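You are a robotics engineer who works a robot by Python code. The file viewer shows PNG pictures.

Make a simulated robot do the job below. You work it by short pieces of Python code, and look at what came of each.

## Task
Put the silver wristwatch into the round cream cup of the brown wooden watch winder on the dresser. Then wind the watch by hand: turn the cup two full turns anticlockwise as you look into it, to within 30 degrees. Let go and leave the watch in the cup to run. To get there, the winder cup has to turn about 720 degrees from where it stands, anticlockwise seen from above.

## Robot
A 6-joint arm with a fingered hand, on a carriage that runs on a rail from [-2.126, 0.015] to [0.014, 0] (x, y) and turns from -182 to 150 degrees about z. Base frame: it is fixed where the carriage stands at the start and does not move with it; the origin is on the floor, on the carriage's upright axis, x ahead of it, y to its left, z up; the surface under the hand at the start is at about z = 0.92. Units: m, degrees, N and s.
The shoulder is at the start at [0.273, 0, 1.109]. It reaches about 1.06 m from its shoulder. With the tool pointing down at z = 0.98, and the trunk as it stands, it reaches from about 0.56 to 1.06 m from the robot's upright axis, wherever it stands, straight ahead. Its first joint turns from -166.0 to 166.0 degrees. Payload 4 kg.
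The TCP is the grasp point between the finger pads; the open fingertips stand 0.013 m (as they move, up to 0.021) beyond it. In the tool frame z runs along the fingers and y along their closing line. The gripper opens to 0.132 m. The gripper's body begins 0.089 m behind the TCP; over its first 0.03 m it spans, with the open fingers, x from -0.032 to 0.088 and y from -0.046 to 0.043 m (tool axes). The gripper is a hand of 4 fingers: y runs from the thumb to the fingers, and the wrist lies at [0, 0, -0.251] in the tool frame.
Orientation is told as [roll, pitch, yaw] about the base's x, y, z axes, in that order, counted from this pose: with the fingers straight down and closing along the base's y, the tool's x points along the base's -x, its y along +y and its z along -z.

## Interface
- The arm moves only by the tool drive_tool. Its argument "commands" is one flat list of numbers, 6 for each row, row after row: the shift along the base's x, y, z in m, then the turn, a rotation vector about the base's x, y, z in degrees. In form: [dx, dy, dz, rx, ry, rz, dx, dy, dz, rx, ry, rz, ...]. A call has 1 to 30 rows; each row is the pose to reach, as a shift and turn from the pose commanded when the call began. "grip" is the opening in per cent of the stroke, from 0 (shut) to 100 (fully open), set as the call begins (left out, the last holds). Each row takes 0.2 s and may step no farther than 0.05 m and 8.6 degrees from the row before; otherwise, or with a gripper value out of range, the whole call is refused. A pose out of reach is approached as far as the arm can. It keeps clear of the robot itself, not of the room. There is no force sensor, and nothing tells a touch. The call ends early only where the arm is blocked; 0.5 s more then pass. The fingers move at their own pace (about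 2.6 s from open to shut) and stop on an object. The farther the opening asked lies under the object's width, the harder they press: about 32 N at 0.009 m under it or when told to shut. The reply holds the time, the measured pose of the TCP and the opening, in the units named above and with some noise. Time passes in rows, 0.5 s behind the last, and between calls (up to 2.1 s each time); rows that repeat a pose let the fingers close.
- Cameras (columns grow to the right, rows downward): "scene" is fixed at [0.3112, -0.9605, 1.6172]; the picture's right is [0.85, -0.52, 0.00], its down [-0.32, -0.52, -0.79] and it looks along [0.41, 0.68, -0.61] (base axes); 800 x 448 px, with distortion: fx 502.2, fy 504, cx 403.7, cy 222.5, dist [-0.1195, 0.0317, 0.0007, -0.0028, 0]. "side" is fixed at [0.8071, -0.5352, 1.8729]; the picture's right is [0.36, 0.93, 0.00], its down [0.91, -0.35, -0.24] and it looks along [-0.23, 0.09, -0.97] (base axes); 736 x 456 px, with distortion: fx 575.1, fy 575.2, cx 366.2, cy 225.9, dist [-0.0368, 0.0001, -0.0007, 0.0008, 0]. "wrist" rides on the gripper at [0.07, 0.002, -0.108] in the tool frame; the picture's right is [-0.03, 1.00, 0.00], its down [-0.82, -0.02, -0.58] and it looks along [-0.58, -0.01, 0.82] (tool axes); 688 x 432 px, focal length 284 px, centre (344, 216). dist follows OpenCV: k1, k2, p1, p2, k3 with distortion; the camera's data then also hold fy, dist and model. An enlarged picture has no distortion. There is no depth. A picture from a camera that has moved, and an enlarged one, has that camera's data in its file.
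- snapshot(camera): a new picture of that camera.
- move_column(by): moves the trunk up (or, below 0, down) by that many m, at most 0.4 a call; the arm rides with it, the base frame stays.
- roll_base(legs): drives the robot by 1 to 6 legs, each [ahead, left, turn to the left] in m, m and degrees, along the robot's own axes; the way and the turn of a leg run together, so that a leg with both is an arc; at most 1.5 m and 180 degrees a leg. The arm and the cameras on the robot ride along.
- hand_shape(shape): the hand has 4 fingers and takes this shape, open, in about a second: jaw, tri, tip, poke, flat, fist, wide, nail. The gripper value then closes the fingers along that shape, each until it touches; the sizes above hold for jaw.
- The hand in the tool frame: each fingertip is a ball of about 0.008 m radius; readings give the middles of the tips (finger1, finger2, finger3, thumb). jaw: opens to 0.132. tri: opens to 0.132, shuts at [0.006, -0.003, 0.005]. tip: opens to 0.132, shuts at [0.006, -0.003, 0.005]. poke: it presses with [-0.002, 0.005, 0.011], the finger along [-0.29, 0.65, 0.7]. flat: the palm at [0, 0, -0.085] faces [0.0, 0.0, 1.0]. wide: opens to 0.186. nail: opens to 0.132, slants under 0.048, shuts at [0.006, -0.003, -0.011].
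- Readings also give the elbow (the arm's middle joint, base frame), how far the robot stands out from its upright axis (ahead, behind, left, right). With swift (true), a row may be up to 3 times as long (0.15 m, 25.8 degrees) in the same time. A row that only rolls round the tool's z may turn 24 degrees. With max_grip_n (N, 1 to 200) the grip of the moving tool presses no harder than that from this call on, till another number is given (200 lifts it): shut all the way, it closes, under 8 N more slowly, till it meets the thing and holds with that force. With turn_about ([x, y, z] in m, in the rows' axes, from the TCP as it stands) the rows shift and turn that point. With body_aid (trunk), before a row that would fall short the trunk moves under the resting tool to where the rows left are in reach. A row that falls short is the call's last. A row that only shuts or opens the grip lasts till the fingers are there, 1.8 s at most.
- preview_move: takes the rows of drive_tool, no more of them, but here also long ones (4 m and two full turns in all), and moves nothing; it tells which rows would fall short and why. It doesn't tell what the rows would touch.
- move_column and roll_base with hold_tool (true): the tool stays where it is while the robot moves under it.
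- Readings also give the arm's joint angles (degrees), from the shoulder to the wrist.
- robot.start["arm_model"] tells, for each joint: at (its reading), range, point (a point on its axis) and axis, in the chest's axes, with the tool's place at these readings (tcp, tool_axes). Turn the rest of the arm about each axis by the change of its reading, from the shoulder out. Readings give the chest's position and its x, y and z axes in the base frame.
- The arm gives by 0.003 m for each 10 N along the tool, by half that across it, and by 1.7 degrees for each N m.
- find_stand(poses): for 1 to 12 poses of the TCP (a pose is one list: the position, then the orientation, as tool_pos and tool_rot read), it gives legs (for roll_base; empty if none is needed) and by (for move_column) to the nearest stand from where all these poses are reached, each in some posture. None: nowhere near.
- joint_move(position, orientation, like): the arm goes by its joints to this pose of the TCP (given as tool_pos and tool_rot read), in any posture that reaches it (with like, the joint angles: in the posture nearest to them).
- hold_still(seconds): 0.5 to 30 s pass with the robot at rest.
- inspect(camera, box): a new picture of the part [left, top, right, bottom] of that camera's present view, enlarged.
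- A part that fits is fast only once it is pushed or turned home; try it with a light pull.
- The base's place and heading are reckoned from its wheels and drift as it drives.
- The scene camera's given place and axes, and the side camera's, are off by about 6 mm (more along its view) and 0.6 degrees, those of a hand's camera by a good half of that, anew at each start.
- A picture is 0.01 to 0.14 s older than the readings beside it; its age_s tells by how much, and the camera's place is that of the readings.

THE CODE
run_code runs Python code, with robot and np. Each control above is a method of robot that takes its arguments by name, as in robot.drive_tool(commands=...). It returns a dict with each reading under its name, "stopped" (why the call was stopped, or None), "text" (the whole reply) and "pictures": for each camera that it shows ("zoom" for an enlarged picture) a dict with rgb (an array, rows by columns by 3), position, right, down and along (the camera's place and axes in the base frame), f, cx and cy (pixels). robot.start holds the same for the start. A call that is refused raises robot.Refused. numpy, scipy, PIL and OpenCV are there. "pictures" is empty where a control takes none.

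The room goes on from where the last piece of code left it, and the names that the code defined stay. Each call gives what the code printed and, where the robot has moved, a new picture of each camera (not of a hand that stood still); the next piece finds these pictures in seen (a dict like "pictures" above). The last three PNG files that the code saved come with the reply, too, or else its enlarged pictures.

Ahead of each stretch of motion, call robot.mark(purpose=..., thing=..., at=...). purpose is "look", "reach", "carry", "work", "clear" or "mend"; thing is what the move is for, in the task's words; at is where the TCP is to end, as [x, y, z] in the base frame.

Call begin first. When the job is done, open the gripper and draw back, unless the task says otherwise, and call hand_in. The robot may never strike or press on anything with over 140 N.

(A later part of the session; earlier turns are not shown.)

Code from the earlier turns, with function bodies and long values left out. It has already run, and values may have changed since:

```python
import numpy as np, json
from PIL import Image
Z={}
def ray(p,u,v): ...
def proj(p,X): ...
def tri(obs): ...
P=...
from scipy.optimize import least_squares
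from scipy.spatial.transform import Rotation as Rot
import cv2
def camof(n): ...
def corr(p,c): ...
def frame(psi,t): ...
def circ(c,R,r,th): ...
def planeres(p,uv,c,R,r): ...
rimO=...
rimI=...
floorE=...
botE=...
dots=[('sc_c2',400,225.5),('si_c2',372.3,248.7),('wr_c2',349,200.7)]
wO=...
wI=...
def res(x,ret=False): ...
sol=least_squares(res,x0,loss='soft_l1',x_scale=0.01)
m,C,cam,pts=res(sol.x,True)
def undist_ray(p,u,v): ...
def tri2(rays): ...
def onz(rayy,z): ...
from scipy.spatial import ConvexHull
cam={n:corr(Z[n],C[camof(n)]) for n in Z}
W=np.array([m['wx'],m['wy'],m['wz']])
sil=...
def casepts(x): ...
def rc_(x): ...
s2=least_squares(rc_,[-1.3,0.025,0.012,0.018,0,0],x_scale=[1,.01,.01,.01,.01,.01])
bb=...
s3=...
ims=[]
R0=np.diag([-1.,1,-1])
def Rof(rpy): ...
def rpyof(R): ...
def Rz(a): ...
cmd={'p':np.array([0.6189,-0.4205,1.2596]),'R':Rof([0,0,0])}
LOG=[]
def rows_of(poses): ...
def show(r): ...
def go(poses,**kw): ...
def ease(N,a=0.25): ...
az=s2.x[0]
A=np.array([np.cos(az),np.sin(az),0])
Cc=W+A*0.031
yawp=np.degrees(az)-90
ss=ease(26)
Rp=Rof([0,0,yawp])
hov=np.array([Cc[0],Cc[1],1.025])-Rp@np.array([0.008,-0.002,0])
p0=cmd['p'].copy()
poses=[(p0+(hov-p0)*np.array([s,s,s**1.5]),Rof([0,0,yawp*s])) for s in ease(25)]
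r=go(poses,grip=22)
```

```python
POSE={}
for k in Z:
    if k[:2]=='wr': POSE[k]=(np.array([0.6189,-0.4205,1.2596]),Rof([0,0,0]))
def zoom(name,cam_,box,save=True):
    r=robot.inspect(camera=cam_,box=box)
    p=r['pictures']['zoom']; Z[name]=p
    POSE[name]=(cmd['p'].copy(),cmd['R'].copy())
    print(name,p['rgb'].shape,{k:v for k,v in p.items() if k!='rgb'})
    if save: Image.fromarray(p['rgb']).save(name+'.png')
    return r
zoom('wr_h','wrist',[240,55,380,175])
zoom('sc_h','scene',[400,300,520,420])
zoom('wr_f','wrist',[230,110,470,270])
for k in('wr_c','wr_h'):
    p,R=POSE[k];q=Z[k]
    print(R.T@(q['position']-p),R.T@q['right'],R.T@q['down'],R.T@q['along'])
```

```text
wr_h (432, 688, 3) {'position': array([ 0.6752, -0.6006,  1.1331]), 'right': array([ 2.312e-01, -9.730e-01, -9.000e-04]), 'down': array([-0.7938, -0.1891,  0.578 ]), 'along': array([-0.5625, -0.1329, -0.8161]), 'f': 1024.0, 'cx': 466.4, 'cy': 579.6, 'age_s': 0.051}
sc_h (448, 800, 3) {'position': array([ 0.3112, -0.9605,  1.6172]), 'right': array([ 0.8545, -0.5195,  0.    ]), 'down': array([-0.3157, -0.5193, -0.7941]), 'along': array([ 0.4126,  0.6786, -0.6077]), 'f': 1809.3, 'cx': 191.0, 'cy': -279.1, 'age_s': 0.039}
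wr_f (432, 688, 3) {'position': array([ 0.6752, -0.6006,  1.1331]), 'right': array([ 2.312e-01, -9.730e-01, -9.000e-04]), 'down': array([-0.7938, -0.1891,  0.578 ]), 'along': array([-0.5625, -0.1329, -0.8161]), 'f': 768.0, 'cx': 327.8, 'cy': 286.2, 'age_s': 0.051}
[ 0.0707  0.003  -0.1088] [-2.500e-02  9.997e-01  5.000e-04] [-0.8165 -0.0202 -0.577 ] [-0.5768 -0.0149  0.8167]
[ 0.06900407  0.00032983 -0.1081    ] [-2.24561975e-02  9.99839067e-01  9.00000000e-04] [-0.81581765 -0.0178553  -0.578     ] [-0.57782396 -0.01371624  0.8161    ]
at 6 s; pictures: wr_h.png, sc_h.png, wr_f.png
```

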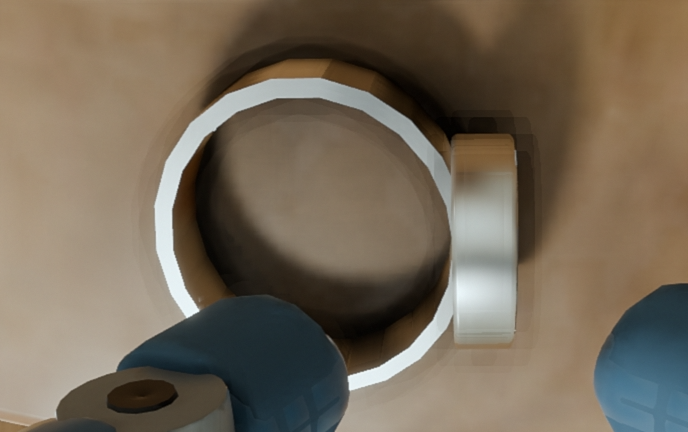

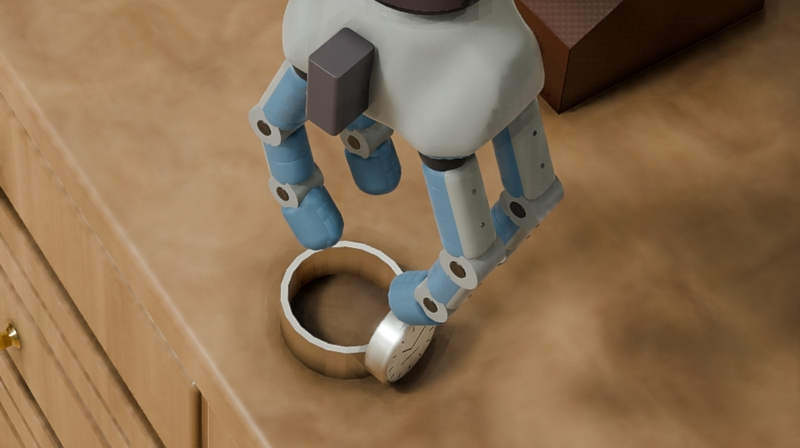

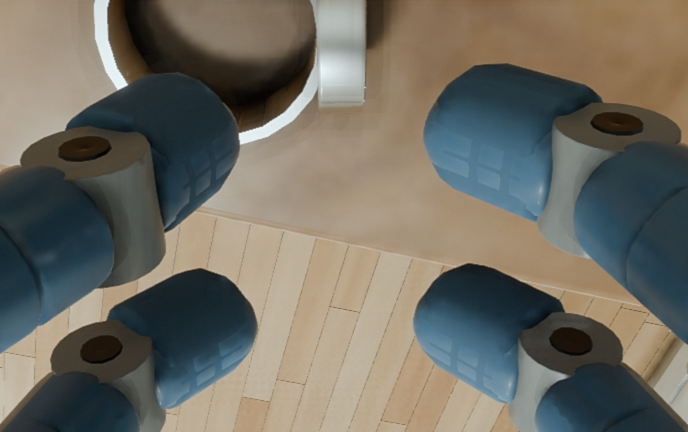

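```python
def unit(v): v=np.asarray(v,float); return v/np.linalg.norm(v)
Mr=np.array([[-0.0237,0.9997,0.0007],[-0.8162,-0.019,-0.5775],[-0.5773,-0.0143,0.8164]])
U,_,Vt=np.linalg.svd(Mr);Mr=U@Vt
Mp=np.array([0.07,0.0017,-0.1084])
def wcam(n,c,e=np.zeros(6)):
    p,R=POSE[n]; q=dict(Z[n])
    R=Rot.from_rotvec(e[3:]).as_matrix()@R; p=p+e[:3]
    Rm=Rot.from_rotvec(c[3:]).as_matrix()
    q['position']=p+R@(Mp+c[:3])
    for i,k in enumerate(('right','down','along')): q[k]=R@Rm@Mr[i]
    return q
wO['wr_h']=[(154,209),(165,162),(190,120),(228,91),(274,78),(324,79),(370,93),(411,122),(443,160),(160,258),(180,303),(384,380),(421,357),(447,322)]
wI['wr_h']=[(172,211),(181,170),(205,133),(238,109),(279,98),(322,99),(363,113),(400,139),(428,174),(177,254),(194,294),(377,363),(410,344),(435,310)]
sil['wr_h']=[(452,140),(460,134),(485,133),(511,134),(516,150),(518,200),(518,260),(516,330),(510,343),(485,344),(458,344),(453,330)]
group={k:0 for k in Z if k[:2]=='wr'}
group.update({'wr_h':1,'wr_f':1})
names=['Dx','Dy','Dz','psi','t','h','Ro','Ri','hb','hf','w','lf','lb','zt','wx','wy','wz','wro','wri','az','r0','th','rc','zc','off']
def casepts2(W,x):
    az,r0,th,rc,zc,off=x
    a=np.array([np.cos(az),np.sin(az),0]);b=np.array([-np.sin(az),np.cos(az),0])
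    t=np.linspace(0,2*np.pi,90,endpoint=False)
    return np.vstack([W+a*s+b*off+np.array([0,0,zc])+rr*(np.outer(np.cos(t),b)+np.outer(np.sin(t),[0,0,1])) for s,rr in((r0,rc-0.001),(r0+0.001,rc),(r0+th-0.001,rc),(r0+th,rc-0.001))])
def res2(x,ret=False):
    NG=max(group.values())+1
    m=dict(zip(names,x)); C=x[len(names):len(names)+18].reshape(3,6); E=x[len(names)+18:].reshape(NG,6)
    cam={n:(wcam(n,C[2],E[group[n]]) if n[:2]=='wr' else corr(Z[n],C[camof(n)])) for n in Z if n[:2]!='wr' or n in group}
    D=x[:3];R=frame(m['psi'],m['t']);n=R[:,2]
    r=[]
    for k,uv in rimO.items(): r+=list(planeres(cam[k],uv,D+m['h']*n,R,m['Ro'])/0.0005)
    for k,uv in rimI.items(): r+=list(planeres(cam[k],uv,D+m['h']*n,R,m['Ri'])/0.0005)
    for k,uv in floorE.items(): r+=list(planeres(cam[k],uv,D,R,m['Ri'])/0.001)
    for k,uv in botE.items(): r+=list(planeres(cam[k],uv,D-m['hb']*n,R,m['Ro'])/0.001)
    for k,u,v in dots: r+=list((proj(cam[k],D)-[u,v])/1.0)
    F=D-m['hf']*n
    pts={'f-':F-m['lf']*R[:,0]-m['w']*R[:,1],'f+':F-m['lf']*R[:,0]+m['w']*R[:,1],'b-':F+m['lb']*R[:,0]-m['w']*R[:,1],'b+':F+m['lb']*R[:,0]+m['w']*R[:,1]}
    pts['bf-']=np.r_[pts['f-'][:2],m['zt']];pts['bf+']=np.r_[pts['f+'][:2],m['zt']]
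    for k,X in pts.items():
        for nn,u,v in P[k]: r+=list((proj(cam[nn],X)-[u,v])/1.0)
    W=np.array([m['wx'],m['wy'],m['wz']]);RW=np.eye(3)
    for k,uv in wO.items(): r+=list(planeres(cam[k],uv,W,RW,m['wro'])/0.0004)
    for k,uv in wI.items(): r+=list(planeres(cam[k],uv,W,RW,m['wri'])/0.0004)
    cp=casepts2(W,x[19:25])
    for k,uv in sil.items():
        h=ConvexHull(proj(cam[k],cp))
        r+=list((np.array(uv)@h.equations[:,:2].T+h.equations[:,2]).max(1)/2.5)
    r.append((m['wz']+m['zc']-m['rc']-m['zt'])/0.001)
    # finger symmetry
    q=cam['wr_f'];p,Rt=POSE['wr_f'];e=E[1];Rt=Rot.from_rotvec(e[3:]).as_matrix()@Rt;p=p+e[:3]
    r.append((proj(q,p+Rt@[0.018,0,0.0055])[0]-332)/3); r.append((proj(q,p+Rt@[-0.018,0,0.0055])[0]-336)/3)
    for i in range(3):
        s=[1,1,.55][i]
        r+=list(C[i,:3]/(0.004*s))+list(C[i,3:]/np.radians(0.4*s))
    for e in E: r+=list(e[:3]/0.0006)+list(e[3:]/np.radians(0.12))
    if ret: return m,C,cam,pts,E
    return np.array(r)
x1=np.r_[sol.x[:19],s2.x,C[:2].ravel(),np.zeros(6),np.zeros(12)]
def fit(x1):
    s=least_squares(res2,x1,loss='soft_l1',x_scale=0.01)
    m,C,cam,pts,E=res2(s.x,True)
    sd=np.sqrt(np.diag(np.linalg.inv(s.jac.T@s.jac)))
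    print({k:(round(float(m[k]),4),round(float(sd[i]),4)) for i,k in enumerate(names)})
    print(np.degrees([m['psi'],m['t'],m['az']]))
    print(C[:,:3].round(4),np.degrees(C[:,3:]).round(2),E[:,:3].round(4),np.degrees(E[:,3:]).round(2),sep='\n'); print(np.sqrt(np.mean(s.fun**2)),np.abs(s.fun).max())
    return s,m,C,cam,pts,E
sol2,m,C,cam,pts,E=fit(x1)
```

```text
{'Dx': (0.8319, 0.0014), 'Dy': (-0.4766, 0.001), 'Dz': (1.0141, 0.004), 'psi': (-0.008, 0.0039), 't': (0.5024, 0.0043), 'h': (0.0266, 0.0004), 'Ro': (0.0467, 0.0003), 'Ri': (0.0416, 0.0002), 'hb': (0.0046, 0.0009), 'hf': (0.009, 0.0005), 'w': (0.0693, 0.0004), 'lf': (0.0754, 0.0005), 'lb': (0.082, 0.0005), 'zt': (0.9229, 0.0044), 'wx': (0.6096, 0.0007), 'wy': (-0.5871, 0.0006), 'wz': (0.9422, 0.0042), 'wro': (0.0288, 0.0002), 'wri': (0.0256, 0.0002), 'az': (-1.3188, 0.0091), 'r0': (0.0259, 0.0002), 'th': (0.0112, 0.0002), 'rc': (0.0187, 0.0001), 'zc': (-0.0009, 0.0003), 'off': (-0.0, 0.0003)}
[ -0.45965735  28.78685972 -75.56303172]
[[-0.0062 -0.0059  0.0051]
 [-0.0013 -0.0004  0.0026]
 [-0.0024 -0.0012  0.0024]]
[[ 0.5   0.09  0.08]
 [-0.15  0.23 -0.16]
 [-0.05 -0.08 -0.07]]
[[ 0.0001  0.0001 -0.0018]
 [-0.      0.      0.0007]]
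[[ 0.05 -0.01  0.02]
 [ 0.02  0.02  0.01]]
0.5836286206686057 3.2006238746253164
at 6 s; pictures: none, as the robot has not moved
```

```python
def watch():
    W=np.array([m['wx'],m['wy'],m['wz']]);A=np.array([np.cos(m['az']),np.sin(m['az']),0])
    return W,A,W+A*(m['r0']+m['th']/2)+[0,0,m['zc']]
W,A,Cc=watch()
Rp=Rof([0,0,np.degrees(m['az'])-90])
tg=np.array([Cc[0],Cc[1],0.969])-Rp@np.array([0.018,0,0]);print(tg)
robot.mark(purpose='reach',thing='silver wristwatch',at=[float(tg[0]),float(tg[1]),0.959])
p0=cmd['p'].copy()
poses=[(p0+(tg-p0)*np.array([min(1,1.6*s),min(1,1.6*s),s]),Rp) for s in ease(6)]
r=go(poses)
zoom('wr_g','wrist',[240,70,420,220])
zoom('sc_g','scene',[415,335,505,425])
```

```text
[ 0.60000571 -0.62211959  0.969     ]
stopped None
time_s 8.1
tool_pos [0.6005, -0.6227, 0.9692]
tool_rot [0.0, 0.0, -165.7]
grip_width 0.0273
shape tip
fingertips [[0.018, 0.0225, 0.0062], [-0.0179, 0.0216, 0.0061], [-0.0179, -0.022, 0.0058], [0.0185, -0.0217, 0.0048]]
joint angles [62.2, 49.6, 0.0, 67.1, 0.0, 63.3, 13.5]
chest position [0.2725, -0.0003, 1.1093]
err mm [ 0.5 -0.6  0.2] deg [ 0.    0.   -0.14]
wr_g (432, 688, 3) {'position': array([ 0.6668, -0.6043,  1.0767]), 'right': array([ 0.2228, -0.9748, -0.0011]), 'down': array([-0.7955, -0.1825,  0.5777]), 'along': array([-0.5634, -0.1278, -0.8162]), 'f': 819.2, 'cx': 384.3, 'cy': 420.5, 'age_s': 0.035}
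sc_g (448, 800, 3) {'position': array([ 0.3112, -0.9605,  1.6172]), 'right': array([ 0.8545, -0.5195,  0.    ]), 'down': array([-0.3157, -0.5193, -0.7941]), 'along': array([ 0.4126,  0.6786, -0.6077]), 'f': 2393.7, 'cx': 124.5, 'cy': -537.5, 'age_s': 0.022}
at 8 s; pictures: scene, wrist, side, wr_g.png, sc_g.png
```

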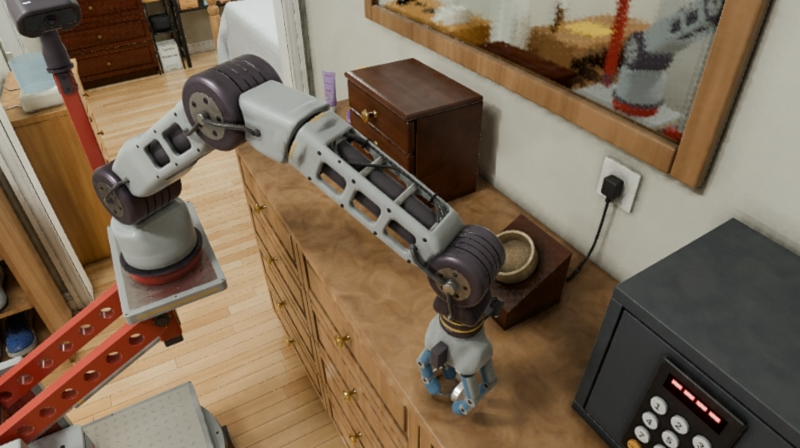

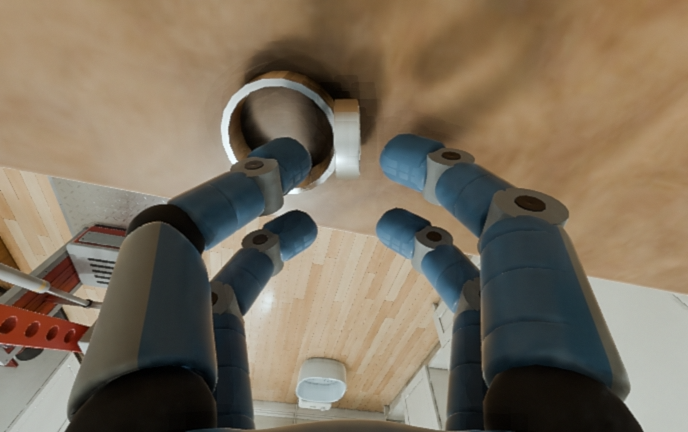

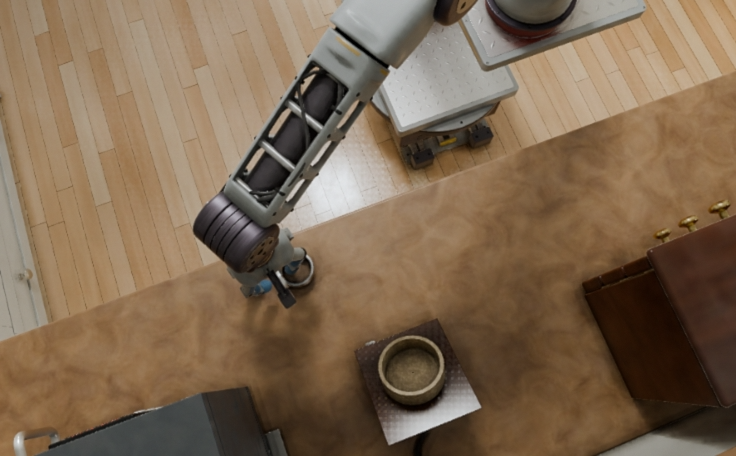

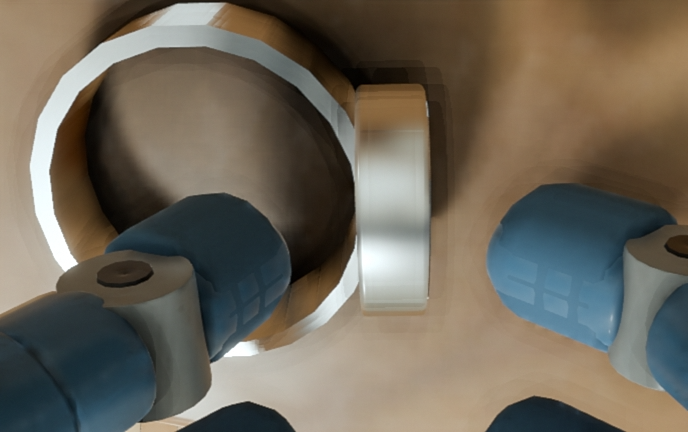

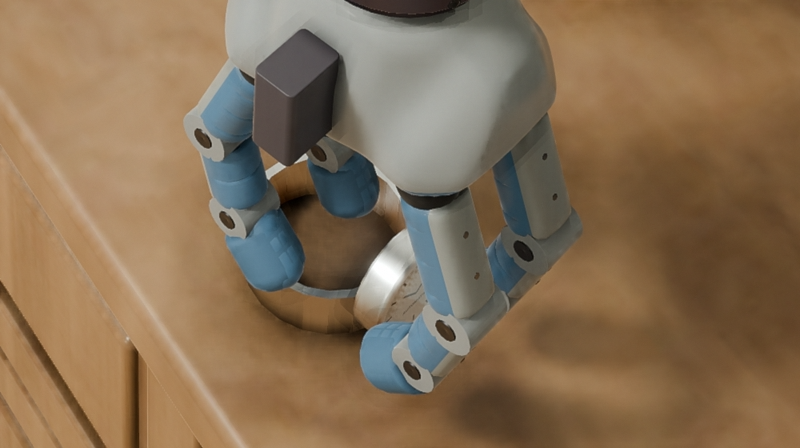

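```python
wO['wr_g']=[(30,170),(38,120),(63,75),(103,43),(155,26),(212,24),(267,42),(315,78),(348,122),(38,225),(60,268),(262,354),(313,331),(352,295)]
wI['wr_g']=[(51,171),(58,128),(80,89),(116,61),(161,47),(211,46),(260,62),(302,94),(334,137),(58,218),(75,256),(257,334),(302,314),(337,280)]
sil['wr_g']=[(356,95),(362,85),(390,84),(421,85),(428,100),(431,150),(431,230),(429,295),(423,314),(395,315),(365,314),(358,290)]
group['wr_g']=2
sol3,m,C,cam,pts,E=fit(np.r_[sol2.x,np.zeros(6)])
W,A,Cc=watch();print(Cc, cmd['R'].T@(Cc-cmd['p']))
im=Z['wr_g']['rgb'].copy()
th=np.linspace(0,2*np.pi,120)
for X in (circ(W,np.eye(3),m['wro'],th),circ(W,np.eye(3),m['wri'],th),casepts2(W,sol3.x[19:25])):
    for u,v in proj(cam['wr_g'],X): cv2.circle(im,(int(round(u)),int(round(v))),1,(255,0,0),-1)
im2=Z['sc_g']['rgb'].copy()
for t in r['fingertips']:
    X=cmd['p']+cmd['R']@np.array(t)
    for I,k in((im,'wr_g'),(im2,'sc_g')):
        q=cam[k] if k in cam else corr(Z[k],C[0])
        u,v=proj(q,X);rad=0.008*q['f']/((X-q['position'])@q['along'])
        cv2.circle(I,(int(u),int(v)),int(rad),(0,255,0),1);cv2.circle(I,(int(u),int(v)),2,(0,255,0),-1)
Image.fromarray(im).save('ov.png');Image.fromarray(im2).save('ov2.png')
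```

```text
{'Dx': (0.8321, 0.0013), 'Dy': (-0.4767, 0.0009), 'Dz': (1.0133, 0.004), 'psi': (-0.008, 0.0039), 't': (0.5026, 0.0043), 'h': (0.0267, 0.0004), 'Ro': (0.0468, 0.0002), 'Ri': (0.0416, 0.0002), 'hb': (0.0046, 0.0009), 'hf': (0.009, 0.0005), 'w': (0.0694, 0.0004), 'lf': (0.0756, 0.0005), 'lb': (0.0821, 0.0005), 'zt': (0.9219, 0.0043), 'wx': (0.6095, 0.0007), 'wy': (-0.5874, 0.0005), 'wz': (0.9412, 0.0041), 'wro': (0.0288, 0.0002), 'wri': (0.0256, 0.0001), 'az': (-1.3213, 0.0079), 'r0': (0.026, 0.0002), 'th': (0.0113, 0.0002), 'rc': (0.0187, 0.0001), 'zc': (-0.0009, 0.0003), 'off': (0.0, 0.0002)}
[ -0.45984819  28.79491885 -75.70649187]
[[-0.0068 -0.0067  0.0053]
 [-0.0013 -0.0004  0.0031]
 [-0.0021 -0.0013  0.0027]]
[[ 0.49  0.09  0.08]
 [-0.16  0.22 -0.17]
 [-0.05 -0.1  -0.08]]
[[ 0.0001  0.     -0.0018]
 [-0.0002 -0.0003  0.0005]
 [ 0.0002  0.0004  0.0001]]
[[ 0.05 -0.01  0.01]
 [ 0.    0.02  0.01]
 [ 0.02 -0.    0.01]]
0.5854130788741493 3.1936803185949603
[ 0.61727665 -0.61801852  0.94036182] [0.01774802 0.00033432 0.02863818]
at 8 s; pictures: ov.png, ov2.png
```

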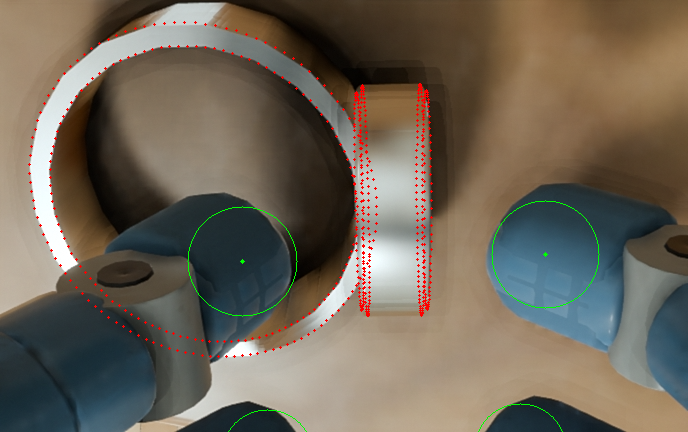

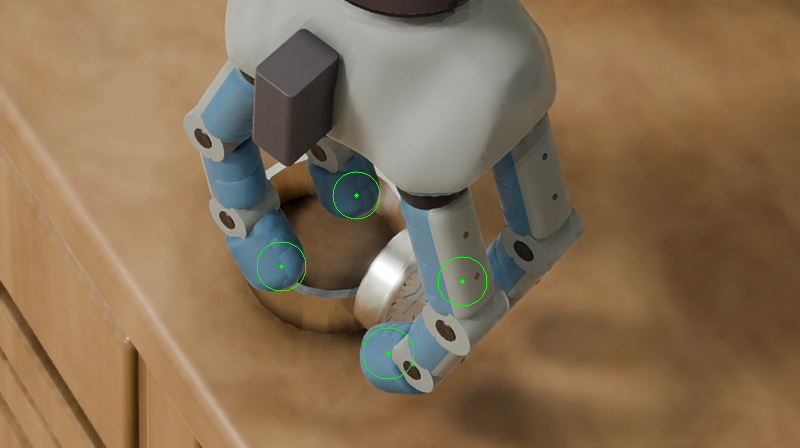

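```python
tg=np.array([Cc[0],Cc[1],0.957])-Rp@np.array([0.018,0,0]);print(tg)
p0=cmd['p'].copy()
r=go([(p0+(tg-p0)*s,Rp) for s in (0.4,0.8,1.0)])
r=go([(tg,Rp)],grip=0,max_grip_n=20)
zoom('wr_g2','wrist',[240,70,420,220])
zoom('sc_g2','scene',[415,335,505,425])
```

```text
[ 0.59984504 -0.62250618  0.957     ]
stopped None
time_s 8.9
tool_pos [0.5994, -0.621, 0.9573]
tool_rot [-0.1, 0.0, -165.7]
grip_width 0.0273
shape tip
fingertips [[0.018, 0.0225, 0.0062], [-0.0179, 0.0216, 0.0061], [-0.0179, -0.022, 0.0058], [0.0185, -0.0217, 0.0048]]
joint angles [62.2, 50.2, 0.0, 67.9, 0.0, 62.0, 13.5]
chest position [0.2725, -0.0003, 1.1093]
err mm [-0.4  1.5  0.3] deg [ 0.1   0.02 -0.14]
stopped None
time_s 10.4
tool_pos [0.5994, -0.6213, 0.9574]
tool_rot [0.0, 0.0, -165.7]
grip_width 0.0033
shape tip
fingertips [[0.0182, 0.0094, 0.005], [-0.0177, 0.0054, 0.0042], [-0.0171, -0.0049, 0.0036], [0.0172, -0.0102, 0.0051]]
joint angles [62.2, 50.2, 0.0, 67.9, 0.0, 61.9, 13.5]
chest position [0.2725, -0.0003, 1.1092]
err mm [-0.4  1.2  0.4] deg [ 0.    0.   -0.14]
wr_g2 (432, 688, 3) {'position': array([ 0.6673, -0.606 ,  1.0652]), 'right': array([ 2.22e-01, -9.75e-01,  9.00e-04]), 'down': array([-0.7958, -0.1806,  0.578 ]), 'along': array([-0.5635, -0.129 , -0.8161]), 'f': 819.2, 'cx': 384.3, 'cy': 420.5, 'age_s': 0.051}
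sc_g2 (448, 800, 3) {'position': array([ 0.3112, -0.9605,  1.6172]), 'right': array([ 0.8545, -0.5195,  0.    ]), 'down': array([-0.3157, -0.5193, -0.7941]), 'along': array([ 0.4126,  0.6786, -0.6077]), 'f': 2393.7, 'cx': 124.5, 'cy': -537.5, 'age_s': 0.038}
at 10 s; pictures: scene, wrist, side, wr_g2.png, sc_g2.png
```

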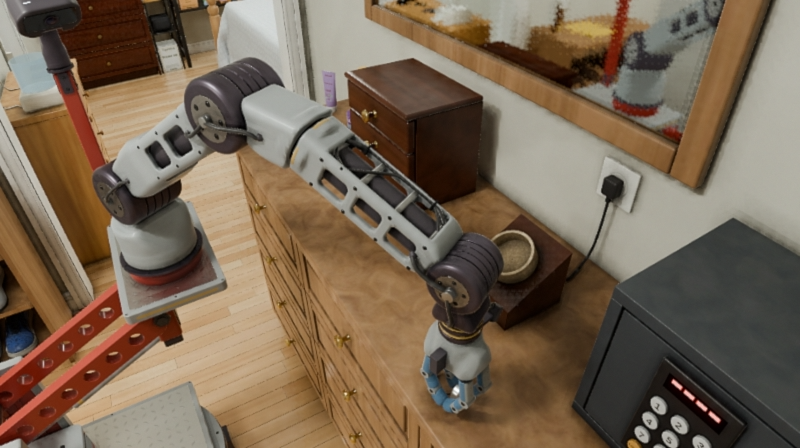

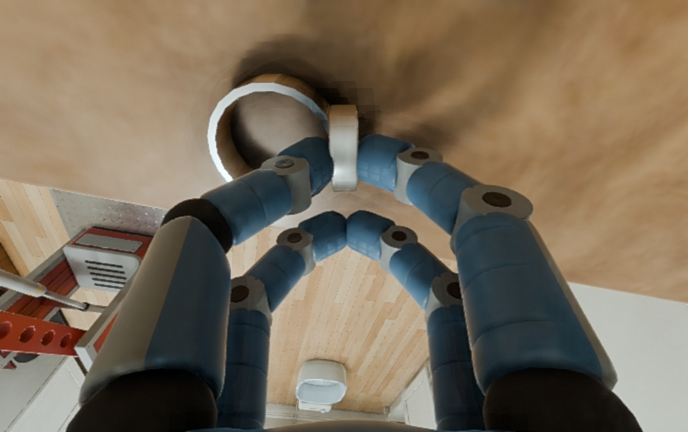

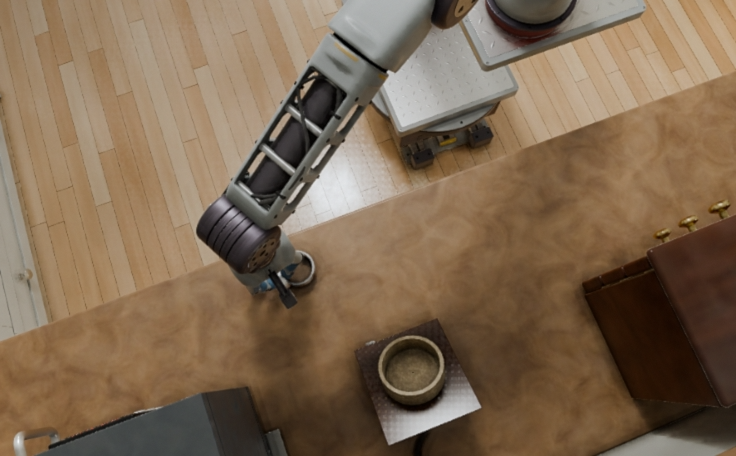

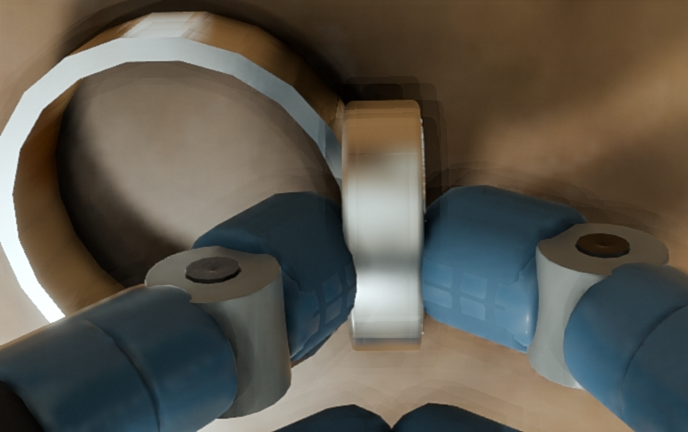

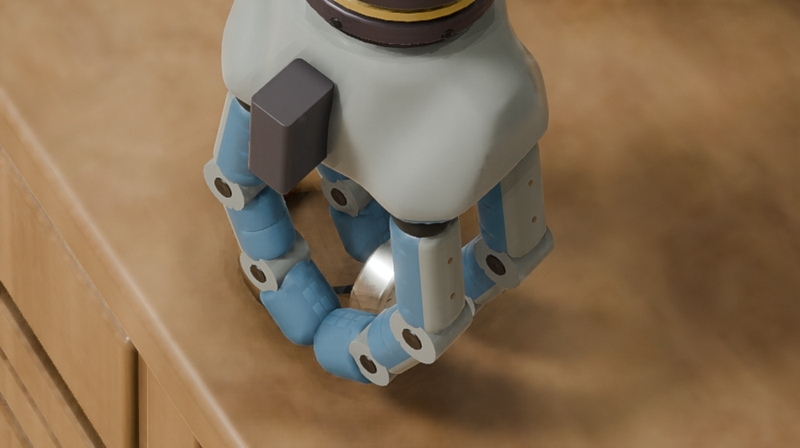

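```python
def cup():
    D=np.array([m['Dx'],m['Dy'],m['Dz']]);F=frame(m['psi'],m['t']);return D,F,F[:,2]
D,F,n=cup()
Rc=np.column_stack([-F[:,1],-F[:,0],-F[:,2]]);print(np.linalg.det(Rc),rpyof(Rc))
plc=D+0.005*n-Rc@np.array([0.018,-0.0248,0.0354]);print(plc)
robot.mark(purpose='carry',thing='silver wristwatch',at=[float(v) for v in plc])
p0=cmd['p'].copy()
r=go([(p0+[0,0,dz],Rp) for dz in (0.004,0.012,0.022,0.033,0.042)])
zoom('wr_l','wrist',[190,60,400,210])
zoom('sc_l','scene',[405,315,515,425])
```

```text
1.0 [-28.79491885   0.          89.54015181]
[ 0.79104053 -0.45841266  1.03672404]
stopped None
time_s 11.8
tool_pos [0.6, -0.6218, 0.9999]
tool_rot [0.1, 0.0, -165.7]
grip_width 0.0031
shape tip
fingertips [[0.0182, 0.0094, 0.005], [-0.0177, 0.0054, 0.0042], [-0.0171, -0.0049, 0.0036], [0.0172, -0.0102, 0.0051]]
joint angles [62.3, 48.1, 0.0, 65.2, -0.1, 66.6, 13.5]
chest position [0.2725, -0.0003, 1.1093]
err mm [0.2 0.7 0.9] deg [-0.1  -0.02 -0.14]
wr_l (432, 688, 3) {'position': array([ 0.6668, -0.6066,  1.1075]), 'right': array([ 2.206e-01, -9.753e-01,  9.000e-04]), 'down': array([-0.7953, -0.1793,  0.5792]), 'along': array([-0.5647, -0.1285, -0.8151]), 'f': 819.2, 'cx': 485.1, 'cy': 449.3, 'age_s': 0.034}
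sc_l (448, 800, 3) {'position': array([ 0.3112, -0.9605,  1.6172]), 'right': array([ 0.8545, -0.5195,  0.    ]), 'down': array([-0.3157, -0.5193, -0.7941]), 'along': array([ 0.4126,  0.6786, -0.6077]), 'f': 1964.6, 'cx': 173.3, 'cy': -361.9, 'age_s': 0.022}
at 12 s; pictures: scene, wrist, side, wr_l.png, sc_l.png
```

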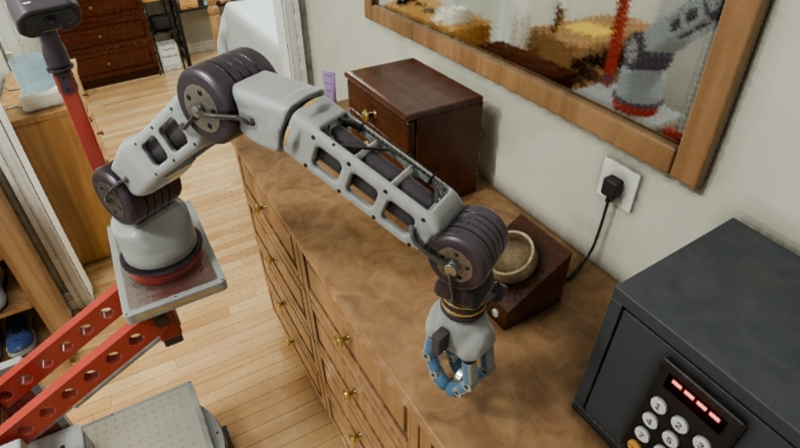

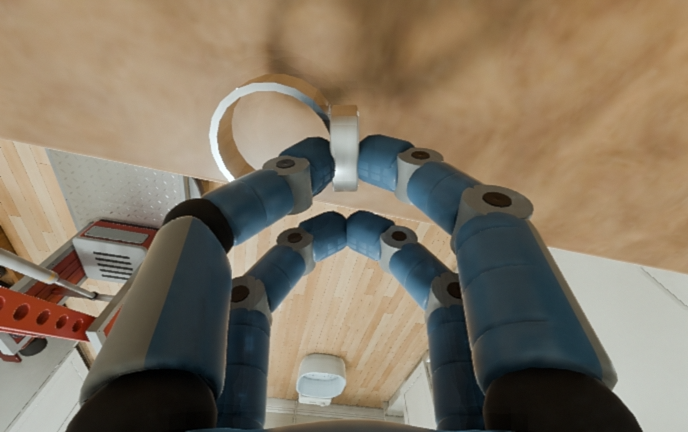

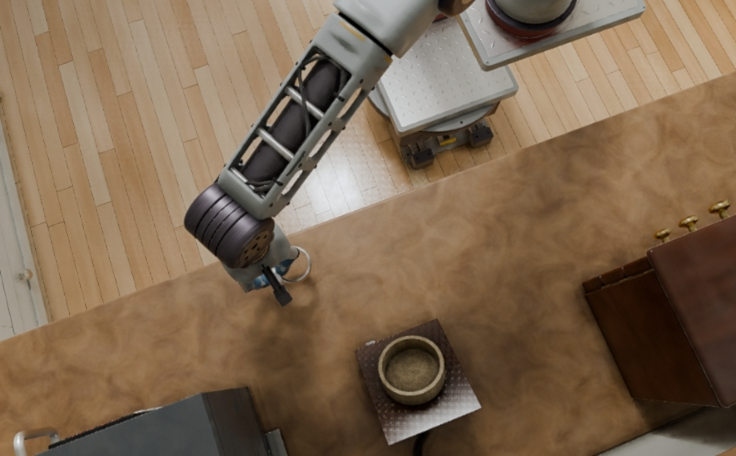

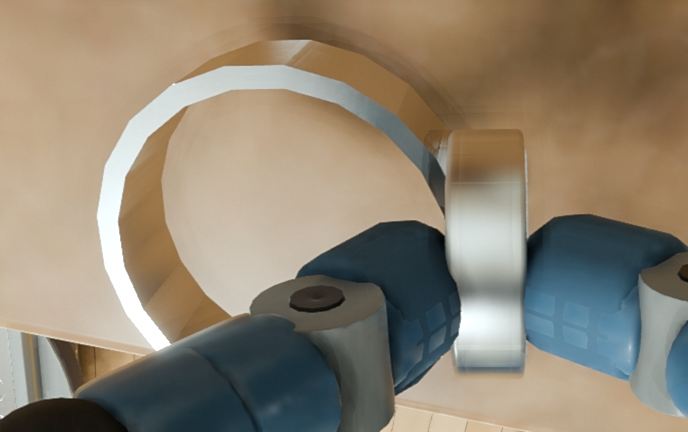

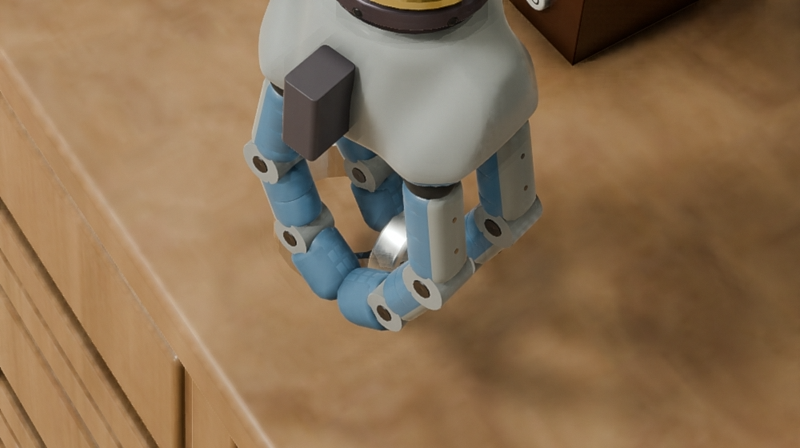

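```python
th=np.linspace(0,2*np.pi,36,endpoint=False)
wpts=np.vstack([circ(np.array([0.018,-0.0316,0.0354]),np.eye(3),0.029,th),np.array([[0.018+0.0187*np.cos(t),y,0.017+0.0187*np.sin(t)] for t in th for y in(-0.0056,0.0056)])])
def clear_winder(X):
    L=(X-D)@F
    rr=np.hypot(L[:,0],L[:,1])
    dc=np.hypot(np.maximum(rr-m['Ro'],0),np.maximum(L[:,2]-m['h'],0))
    db=np.linalg.norm(np.stack([np.maximum(np.abs(L[:,0])-0.082,0),np.maximum(np.abs(L[:,1])-0.07,0),np.maximum(L[:,2]+m['hf'],0)],1),axis=1)
    return min(dc.min(),db.min())
pre=plc+0.042*n
p0=cmd['p'].copy();y0=rpyof(Rp)[2];y1=rpyof(Rc)[2]-360;t1=rpyof(Rc)[0]
c1=p0+[0.01,0.01,0.07];c2=pre+[-0.06,-0.04,0.02]
poses=[]
for s in ease(19):
    p=(1-s)**3*p0+3*s*(1-s)**2*c1+3*s*s*(1-s)*c2+s**3*pre
    poses.append((p,Rof([t1*s,0,y0+(y1-y0)*s])))
print([round(clear_winder(p+wpts@R.T),3) for p,R in poses])
print(max(np.degrees(Rot.from_matrix(a[1]@b[1].T).magnitude()) for a,b in zip(poses,poses[1:])))
t=robot.preview_move(commands=rows_of(poses))['text'];print(t)
if 'every row is in reach' in t:
    r=go(poses)
    zoom('wr_p','wrist',[150,10,420,220])
    zoom('sc_p','scene',[450,190,570,310])
    zoom('si_p','side',[345,300,475,430])
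```

```text
[np.float64(0.129), np.float64(0.126), np.float64(0.121), np.float64(0.114), np.float64(0.106), np.float64(0.098), np.float64(0.092), np.float64(0.086), np.float64(0.072), np.float64(0.059), np.float64(0.05), np.float64(0.044), np.float64(0.04), np.float64(0.036), np.float64(0.031), np.float64(0.027), np.float64(0.024), np.float64(0.022), np.float64(0.02)]
6.9867620689932926
every row is in reach
fingertips at the last pose, as now bent (base frame): [[0.765, -0.476, 1.064], [0.769, -0.44, 1.068], [0.778, -0.44, 1.072], [0.782, -0.476, 1.074]]
stopped None
time_s 15.9
tool_pos [0.7704, -0.4587, 1.0735]
tool_rot [-28.7, 0.0, 89.5]
grip_width 0.0028
shape tip
fingertips [[0.0182, 0.0094, 0.005], [-0.0177, 0.0054, 0.0042], [-0.0171, -0.0049, 0.0036], [0.0177, -0.009, 0.0046]]
joint angles [50.5, 30.5, 0.0, 90.8, 32.0, 44.1, 109.5]
chest position [0.2726, -0.0003, 1.1092]
err mm [-0.4 -0.4 -0. ] deg [ 0.    0.09 -0.04]
wr_p (432, 688, 3) {'position': array([ 0.7134, -0.5261,  1.1666]), 'right': array([-0.876 ,  0.0319, -0.4813]), 'down': array([-0.2527,  0.8197,  0.5142]), 'along': array([ 0.4108,  0.572 , -0.71  ]), 'f': 585.2, 'cx': 465.4, 'cy': 423.8, 'age_s': 0.033}
sc_p (448, 800, 3) {'position': array([ 0.3112, -0.9605,  1.6172]), 'right': array([ 0.8545, -0.5195,  0.    ]), 'down': array([-0.3157, -0.5193, -0.7941]), 'along': array([ 0.4126,  0.6786, -0.6077]), 'f': 1848.8, 'cx': 2.4, 'cy': 121.1, 'age_s': 0.021}
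si_p (454, 736, 3) {'position': array([ 0.8071, -0.5352,  1.8729]), 'right': array([0.3603, 0.9328, 0.    ]), 'down': array([ 0.905 , -0.3496, -0.2424]), 'along': array([-0.2261,  0.0874, -0.9702]), 'f': 1991.4, 'cx': 215.5, 'cy': -257.1, 'age_s': 0.029}
at 16 s; pictures: scene, wrist, side, wr_p.png, sc_p.png, si_p.png
```

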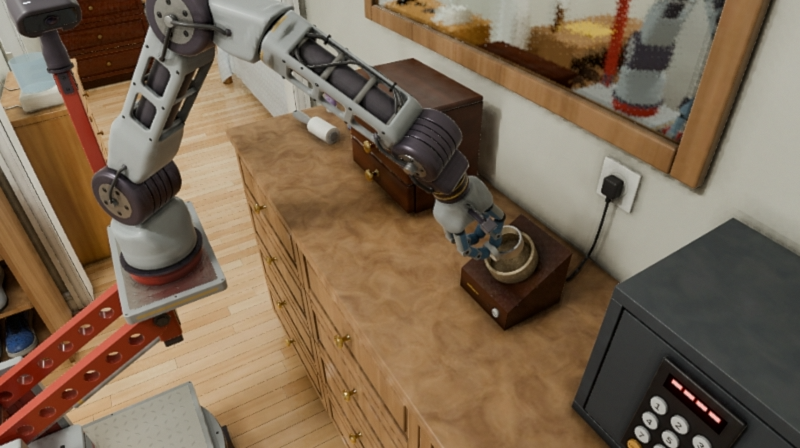

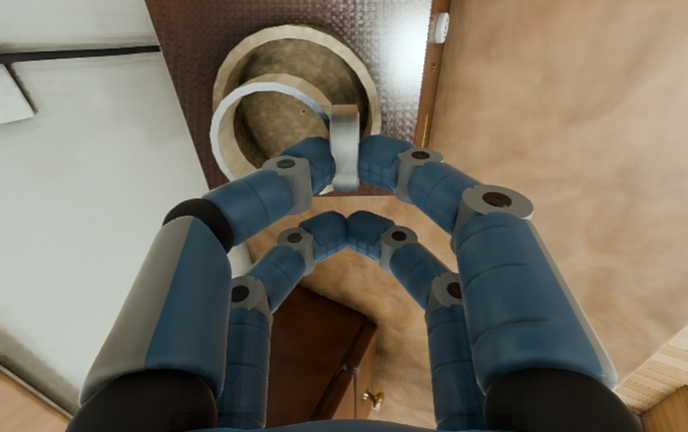

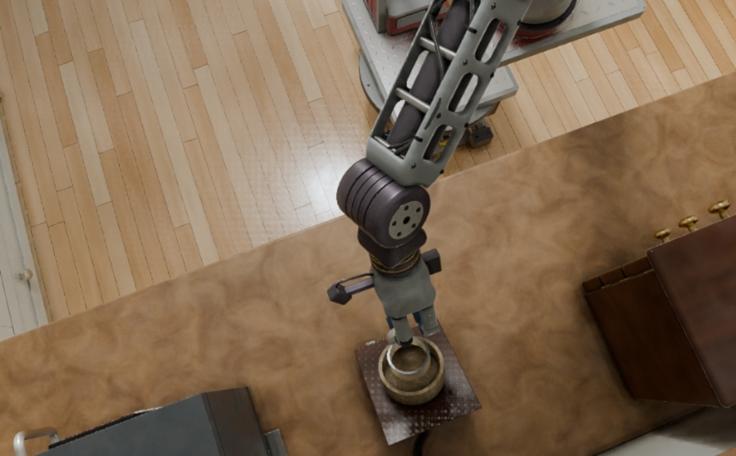

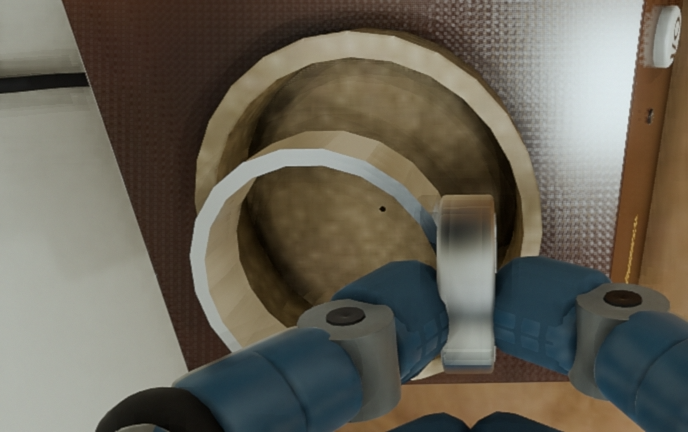

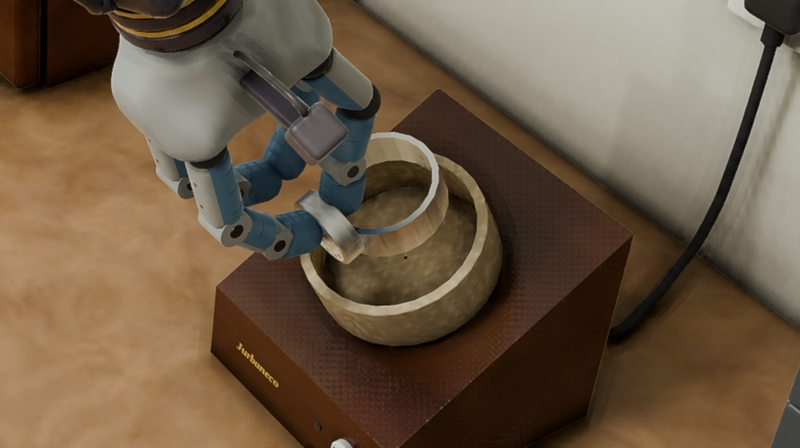

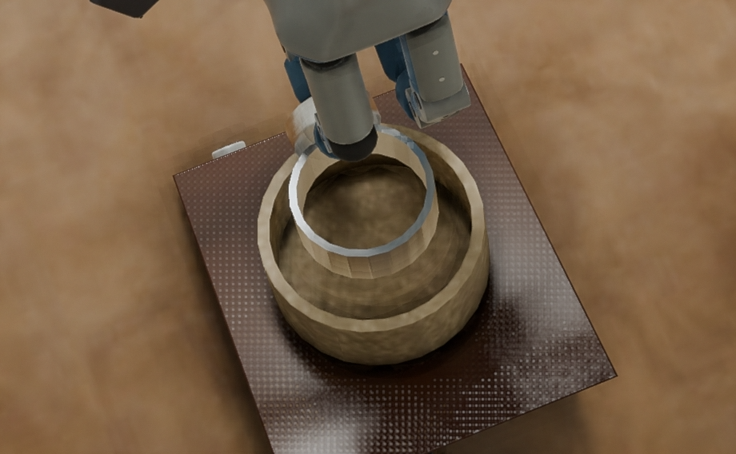

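```python
rimO['wr_p']=[(195,190),(197,163),(209,124),(230,90),(262,58),(303,38),(348,30),(395,35),(440,54),(479,83),(510,121),(531,165),(541,212),(541,250)]
rimI['wr_p']=[(219,165),(229,134),(248,104),(276,80),(311,64),(351,57),(392,62),(431,78),(466,103),(493,137),(513,176),(522,218)]
dots.append(('wr_p',382.5,209))
group['wr_p']=3
sol4,m,C,cam,pts,E=fit(np.r_[sol3.x,np.zeros(6)])
D,F,n=cup()
hO={'wr_p':[(190,255),(196,215),(215,183),(245,160),(283,150),(325,150),(365,163),(402,187),(195,295),(211,331)],
'si_p':[(288,193),(292,170),(297,222),(320,245),(358,256),(396,247),(424,224),(434,190),(427,160)],
'sc_p':[(385,131),(413,138),(434,158),(441,182),(432,207),(408,226),(378,235)]}
def hres(x):
    Rw=cmd['R']@Rot.from_rotvec([x[3],x[4],0]).as_matrix()
    return np.concatenate([planeres(cam[k],uv,cmd['p']+cmd['R']@x[:3],Rw,m['wro']) for k,uv in hO.items()])*1000
s5=least_squares(hres,[0.018,-0.0316,0.016,0,0],x_scale=[.01,.01,.01,1,1]);print('ring top in tool',s5.x[:3].round(4),np.degrees(s5.x[3:]).round(1),s5.fun.round(1))
print('cup floor in tool',(cmd['R'].T@(D-cmd['p'])).round(4))
ims=[]
th=np.linspace(0,2*np.pi,120)
for k in('wr_p','sc_p','si_p'):
    im=Z[k]['rgb'].copy()
    Rw=cmd['R']@Rot.from_rotvec([s5.x[3],s5.x[4],0]).as_matrix()
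    for X in (circ(D+m['h']*n,F,m['Ro'],th),circ(D+m['h']*n,F,m['Ri'],th),D[None],circ(cmd['p']+cmd['R']@s5.x[:3],Rw,m['wro'],th)):
        for u,v in proj(cam[k],X): cv2.circle(im,(int(round(u)),int(round(v))),1,(255,0,0),-1)
    ims.append(im[:432,:688])
Image.fromarray(np.vstack(ims)).save('ov.png')
```

```text
{'Dx': (0.8326, 0.0011), 'Dy': (-0.4765, 0.0006), 'Dz': (1.0156, 0.0021), 'psi': (-0.0075, 0.0032), 't': (0.5027, 0.004), 'h': (0.0267, 0.0004), 'Ro': (0.0469, 0.0002), 'Ri': (0.0417, 0.0002), 'hb': (0.0046, 0.0009), 'hf': (0.009, 0.0005), 'w': (0.0695, 0.0003), 'lf': (0.0756, 0.0004), 'lb': (0.0823, 0.0005), 'zt': (0.9241, 0.0024), 'wx': (0.6098, 0.0005), 'wy': (-0.5874, 0.0005), 'wz': (0.9433, 0.0022), 'wro': (0.0289, 0.0001), 'wri': (0.0256, 0.0001), 'az': (-1.3211, 0.0074), 'r0': (0.026, 0.0002), 'th': (0.0113, 0.0002), 'rc': (0.0187, 0.0001), 'zc': (-0.0009, 0.0003), 'off': (0.0, 0.0002)}
[ -0.42866387  28.80427149 -75.6956853 ]
[[-0.0071 -0.0075  0.008 ]
 [-0.0011 -0.0004  0.0065]
 [-0.0017 -0.0012  0.0007]]
[[ 0.51  0.05  0.11]
 [-0.15  0.2  -0.13]
 [-0.05 -0.13 -0.1 ]]
[[ 0.0003  0.0001 -0.0012]
 [-0.0001 -0.0003  0.0006]
 [ 0.0002  0.0004  0.0001]
 [-0.0002 -0.0001 -0.0002]]
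[[ 0.06 -0.03  0.02]
 [ 0.01  0.02  0.  ]
 [ 0.02 -0.    0.01]
 [-0.01 -0.   -0.01]]
0.5716870356247252 3.2160072084070066
ring top in tool [ 0.0185 -0.0315  0.0147] [-1.8 -2.5] [ 0.1  0.3  0.2  0.  -0.5 -0.5 -0.6 -0.5  0.4  0.7  0.3  0.5 -0.4 -0.7
 -0.5 -0.1  0.7 -0.  -0.6 -0.2 -0.8 -0.8  0.6  1.2  0.3  0.1]
cup floor in tool [ 0.0177 -0.0263  0.0806]
at 16 s; pictures: ov.png
```

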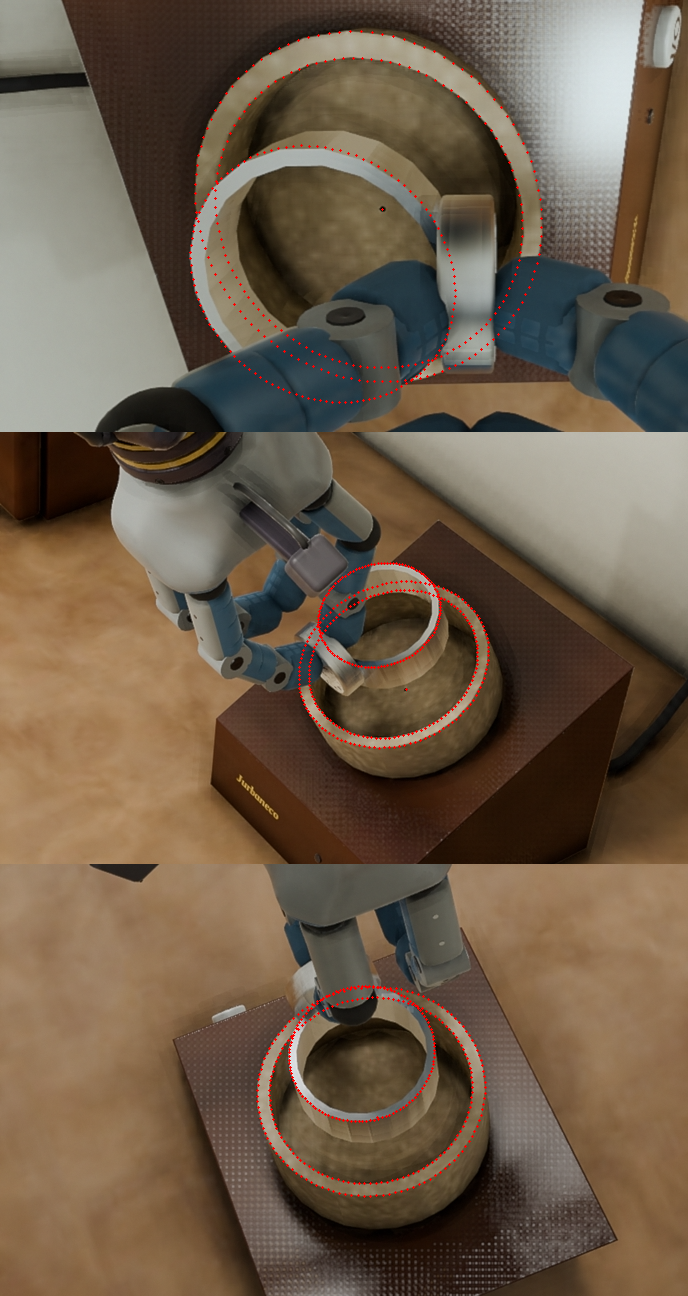

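```python
Rc=np.column_stack([-F[:,1],-F[:,0],-F[:,2]])
Rt=Rc@Rot.from_euler('x',-4,degrees=True).as_matrix()
# watch's middle (tool frame) onto the cup axis; fingertips' underside level with the rim
mid=np.array([0.0185,-0.0248,0.022])
plc=D-Rt@mid
tipc=np.array([0.018,0.0137,0.005])
hh=(plc+Rt@tipc-D)@n
plc=plc+n*(m['h']+0.0082-hh)
wp=wpts+[0.0005,0,-0.0015]
L=(plc+wp@Rt.T-D)@F
print('watch above floor min',L[:,2].min().round(4),'max radius',np.hypot(L[:,0],L[:,1]).max().round(4),'case bottom',L[36:,2].min().round(4))
for t in r['fingertips']:
    l=(plc+Rt@np.array(t)-D)@F;print(np.hypot(*l[:2]).round(4),(l[2]-m['h']).round(4))
print(plc)
p0=cmd['p'].copy();Ra=cmd['R'].copy()
def slerp(Ra,Rb,s): return Rot.from_rotvec(Rot.from_matrix(Rb@Ra.T).as_rotvec()*s).as_matrix()@Ra
poses=[]
for s in (0.12,0.3,0.5,0.68,0.82,0.92,0.98,1.0):
    d=plc-p0;dn=(d@n)*n
    k=min(1,s*2)
    poses.append((p0+dn*s+(d-dn)*k,slerp(Ra,Rt,k)))
r=go(poses)
zoom('wr_q','wrist',[150,10,420,220])
zoom('sc_q','scene',[460,205,560,305])
zoom('si_q','side',[360,315,460,415])
```

```text
watch above floor min 0.0009 max radius 0.0353 case bottom 0.0044
0.0329 0.0079
0.0463 0.0084
0.0402 0.0083
0.0146 0.007
[ 0.79362165 -0.45768515  1.03853643]
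stopped None
time_s 17.8
tool_pos [0.7941, -0.4558, 1.041]
tool_rot [-24.9, 0.3, 89.6]
grip_width 0.0033
shape tip
fingertips [[0.0182, 0.0094, 0.005], [-0.0177, 0.0054, 0.0042], [-0.0171, -0.0049, 0.0036], [0.0177, -0.009, 0.0046]]
joint angles [47.6, 35.0, 0.0, 87.1, 26.5, 43.4, 115.6]
chest position [0.2725, -0.0003, 1.1092]
err mm [0.5 1.9 2.5] deg [-0.3  -0.09  0.03]
wr_q (432, 688, 3) {'position': array([ 0.7446, -0.5258,  1.1374]), 'right': array([-0.9071,  0.0288, -0.4198]), 'down': array([-0.2188,  0.8198,  0.529 ]), 'along': array([ 0.3595,  0.5719, -0.7375]), 'f': 585.2, 'cx': 465.4, 'cy': 423.8, 'age_s': 0.033}
sc_q (448, 800, 3) {'position': array([ 0.3112, -0.9605,  1.6172]), 'right': array([ 0.8545, -0.5195,  0.    ]), 'down': array([-0.3157, -0.5193, -0.7941]), 'along': array([ 0.4126,  0.6786, -0.6077]), 'f': 2222.1, 'cx': -76.9, 'cy': 78.2, 'age_s': 0.021}
si_q (454, 736, 3) {'position': array([ 0.8071, -0.5352,  1.8729]), 'right': array([0.3603, 0.9328, 0.    ]), 'down': array([ 0.905 , -0.3496, -0.2424]), 'along': array([-0.2261,  0.0874, -0.9702]), 'f': 2590.4, 'cx': 169.8, 'cy': -401.9, 'age_s': 0.029}
at 18 s; pictures: scene, wrist, side, wr_q.png, sc_q.png, si_q.png
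```

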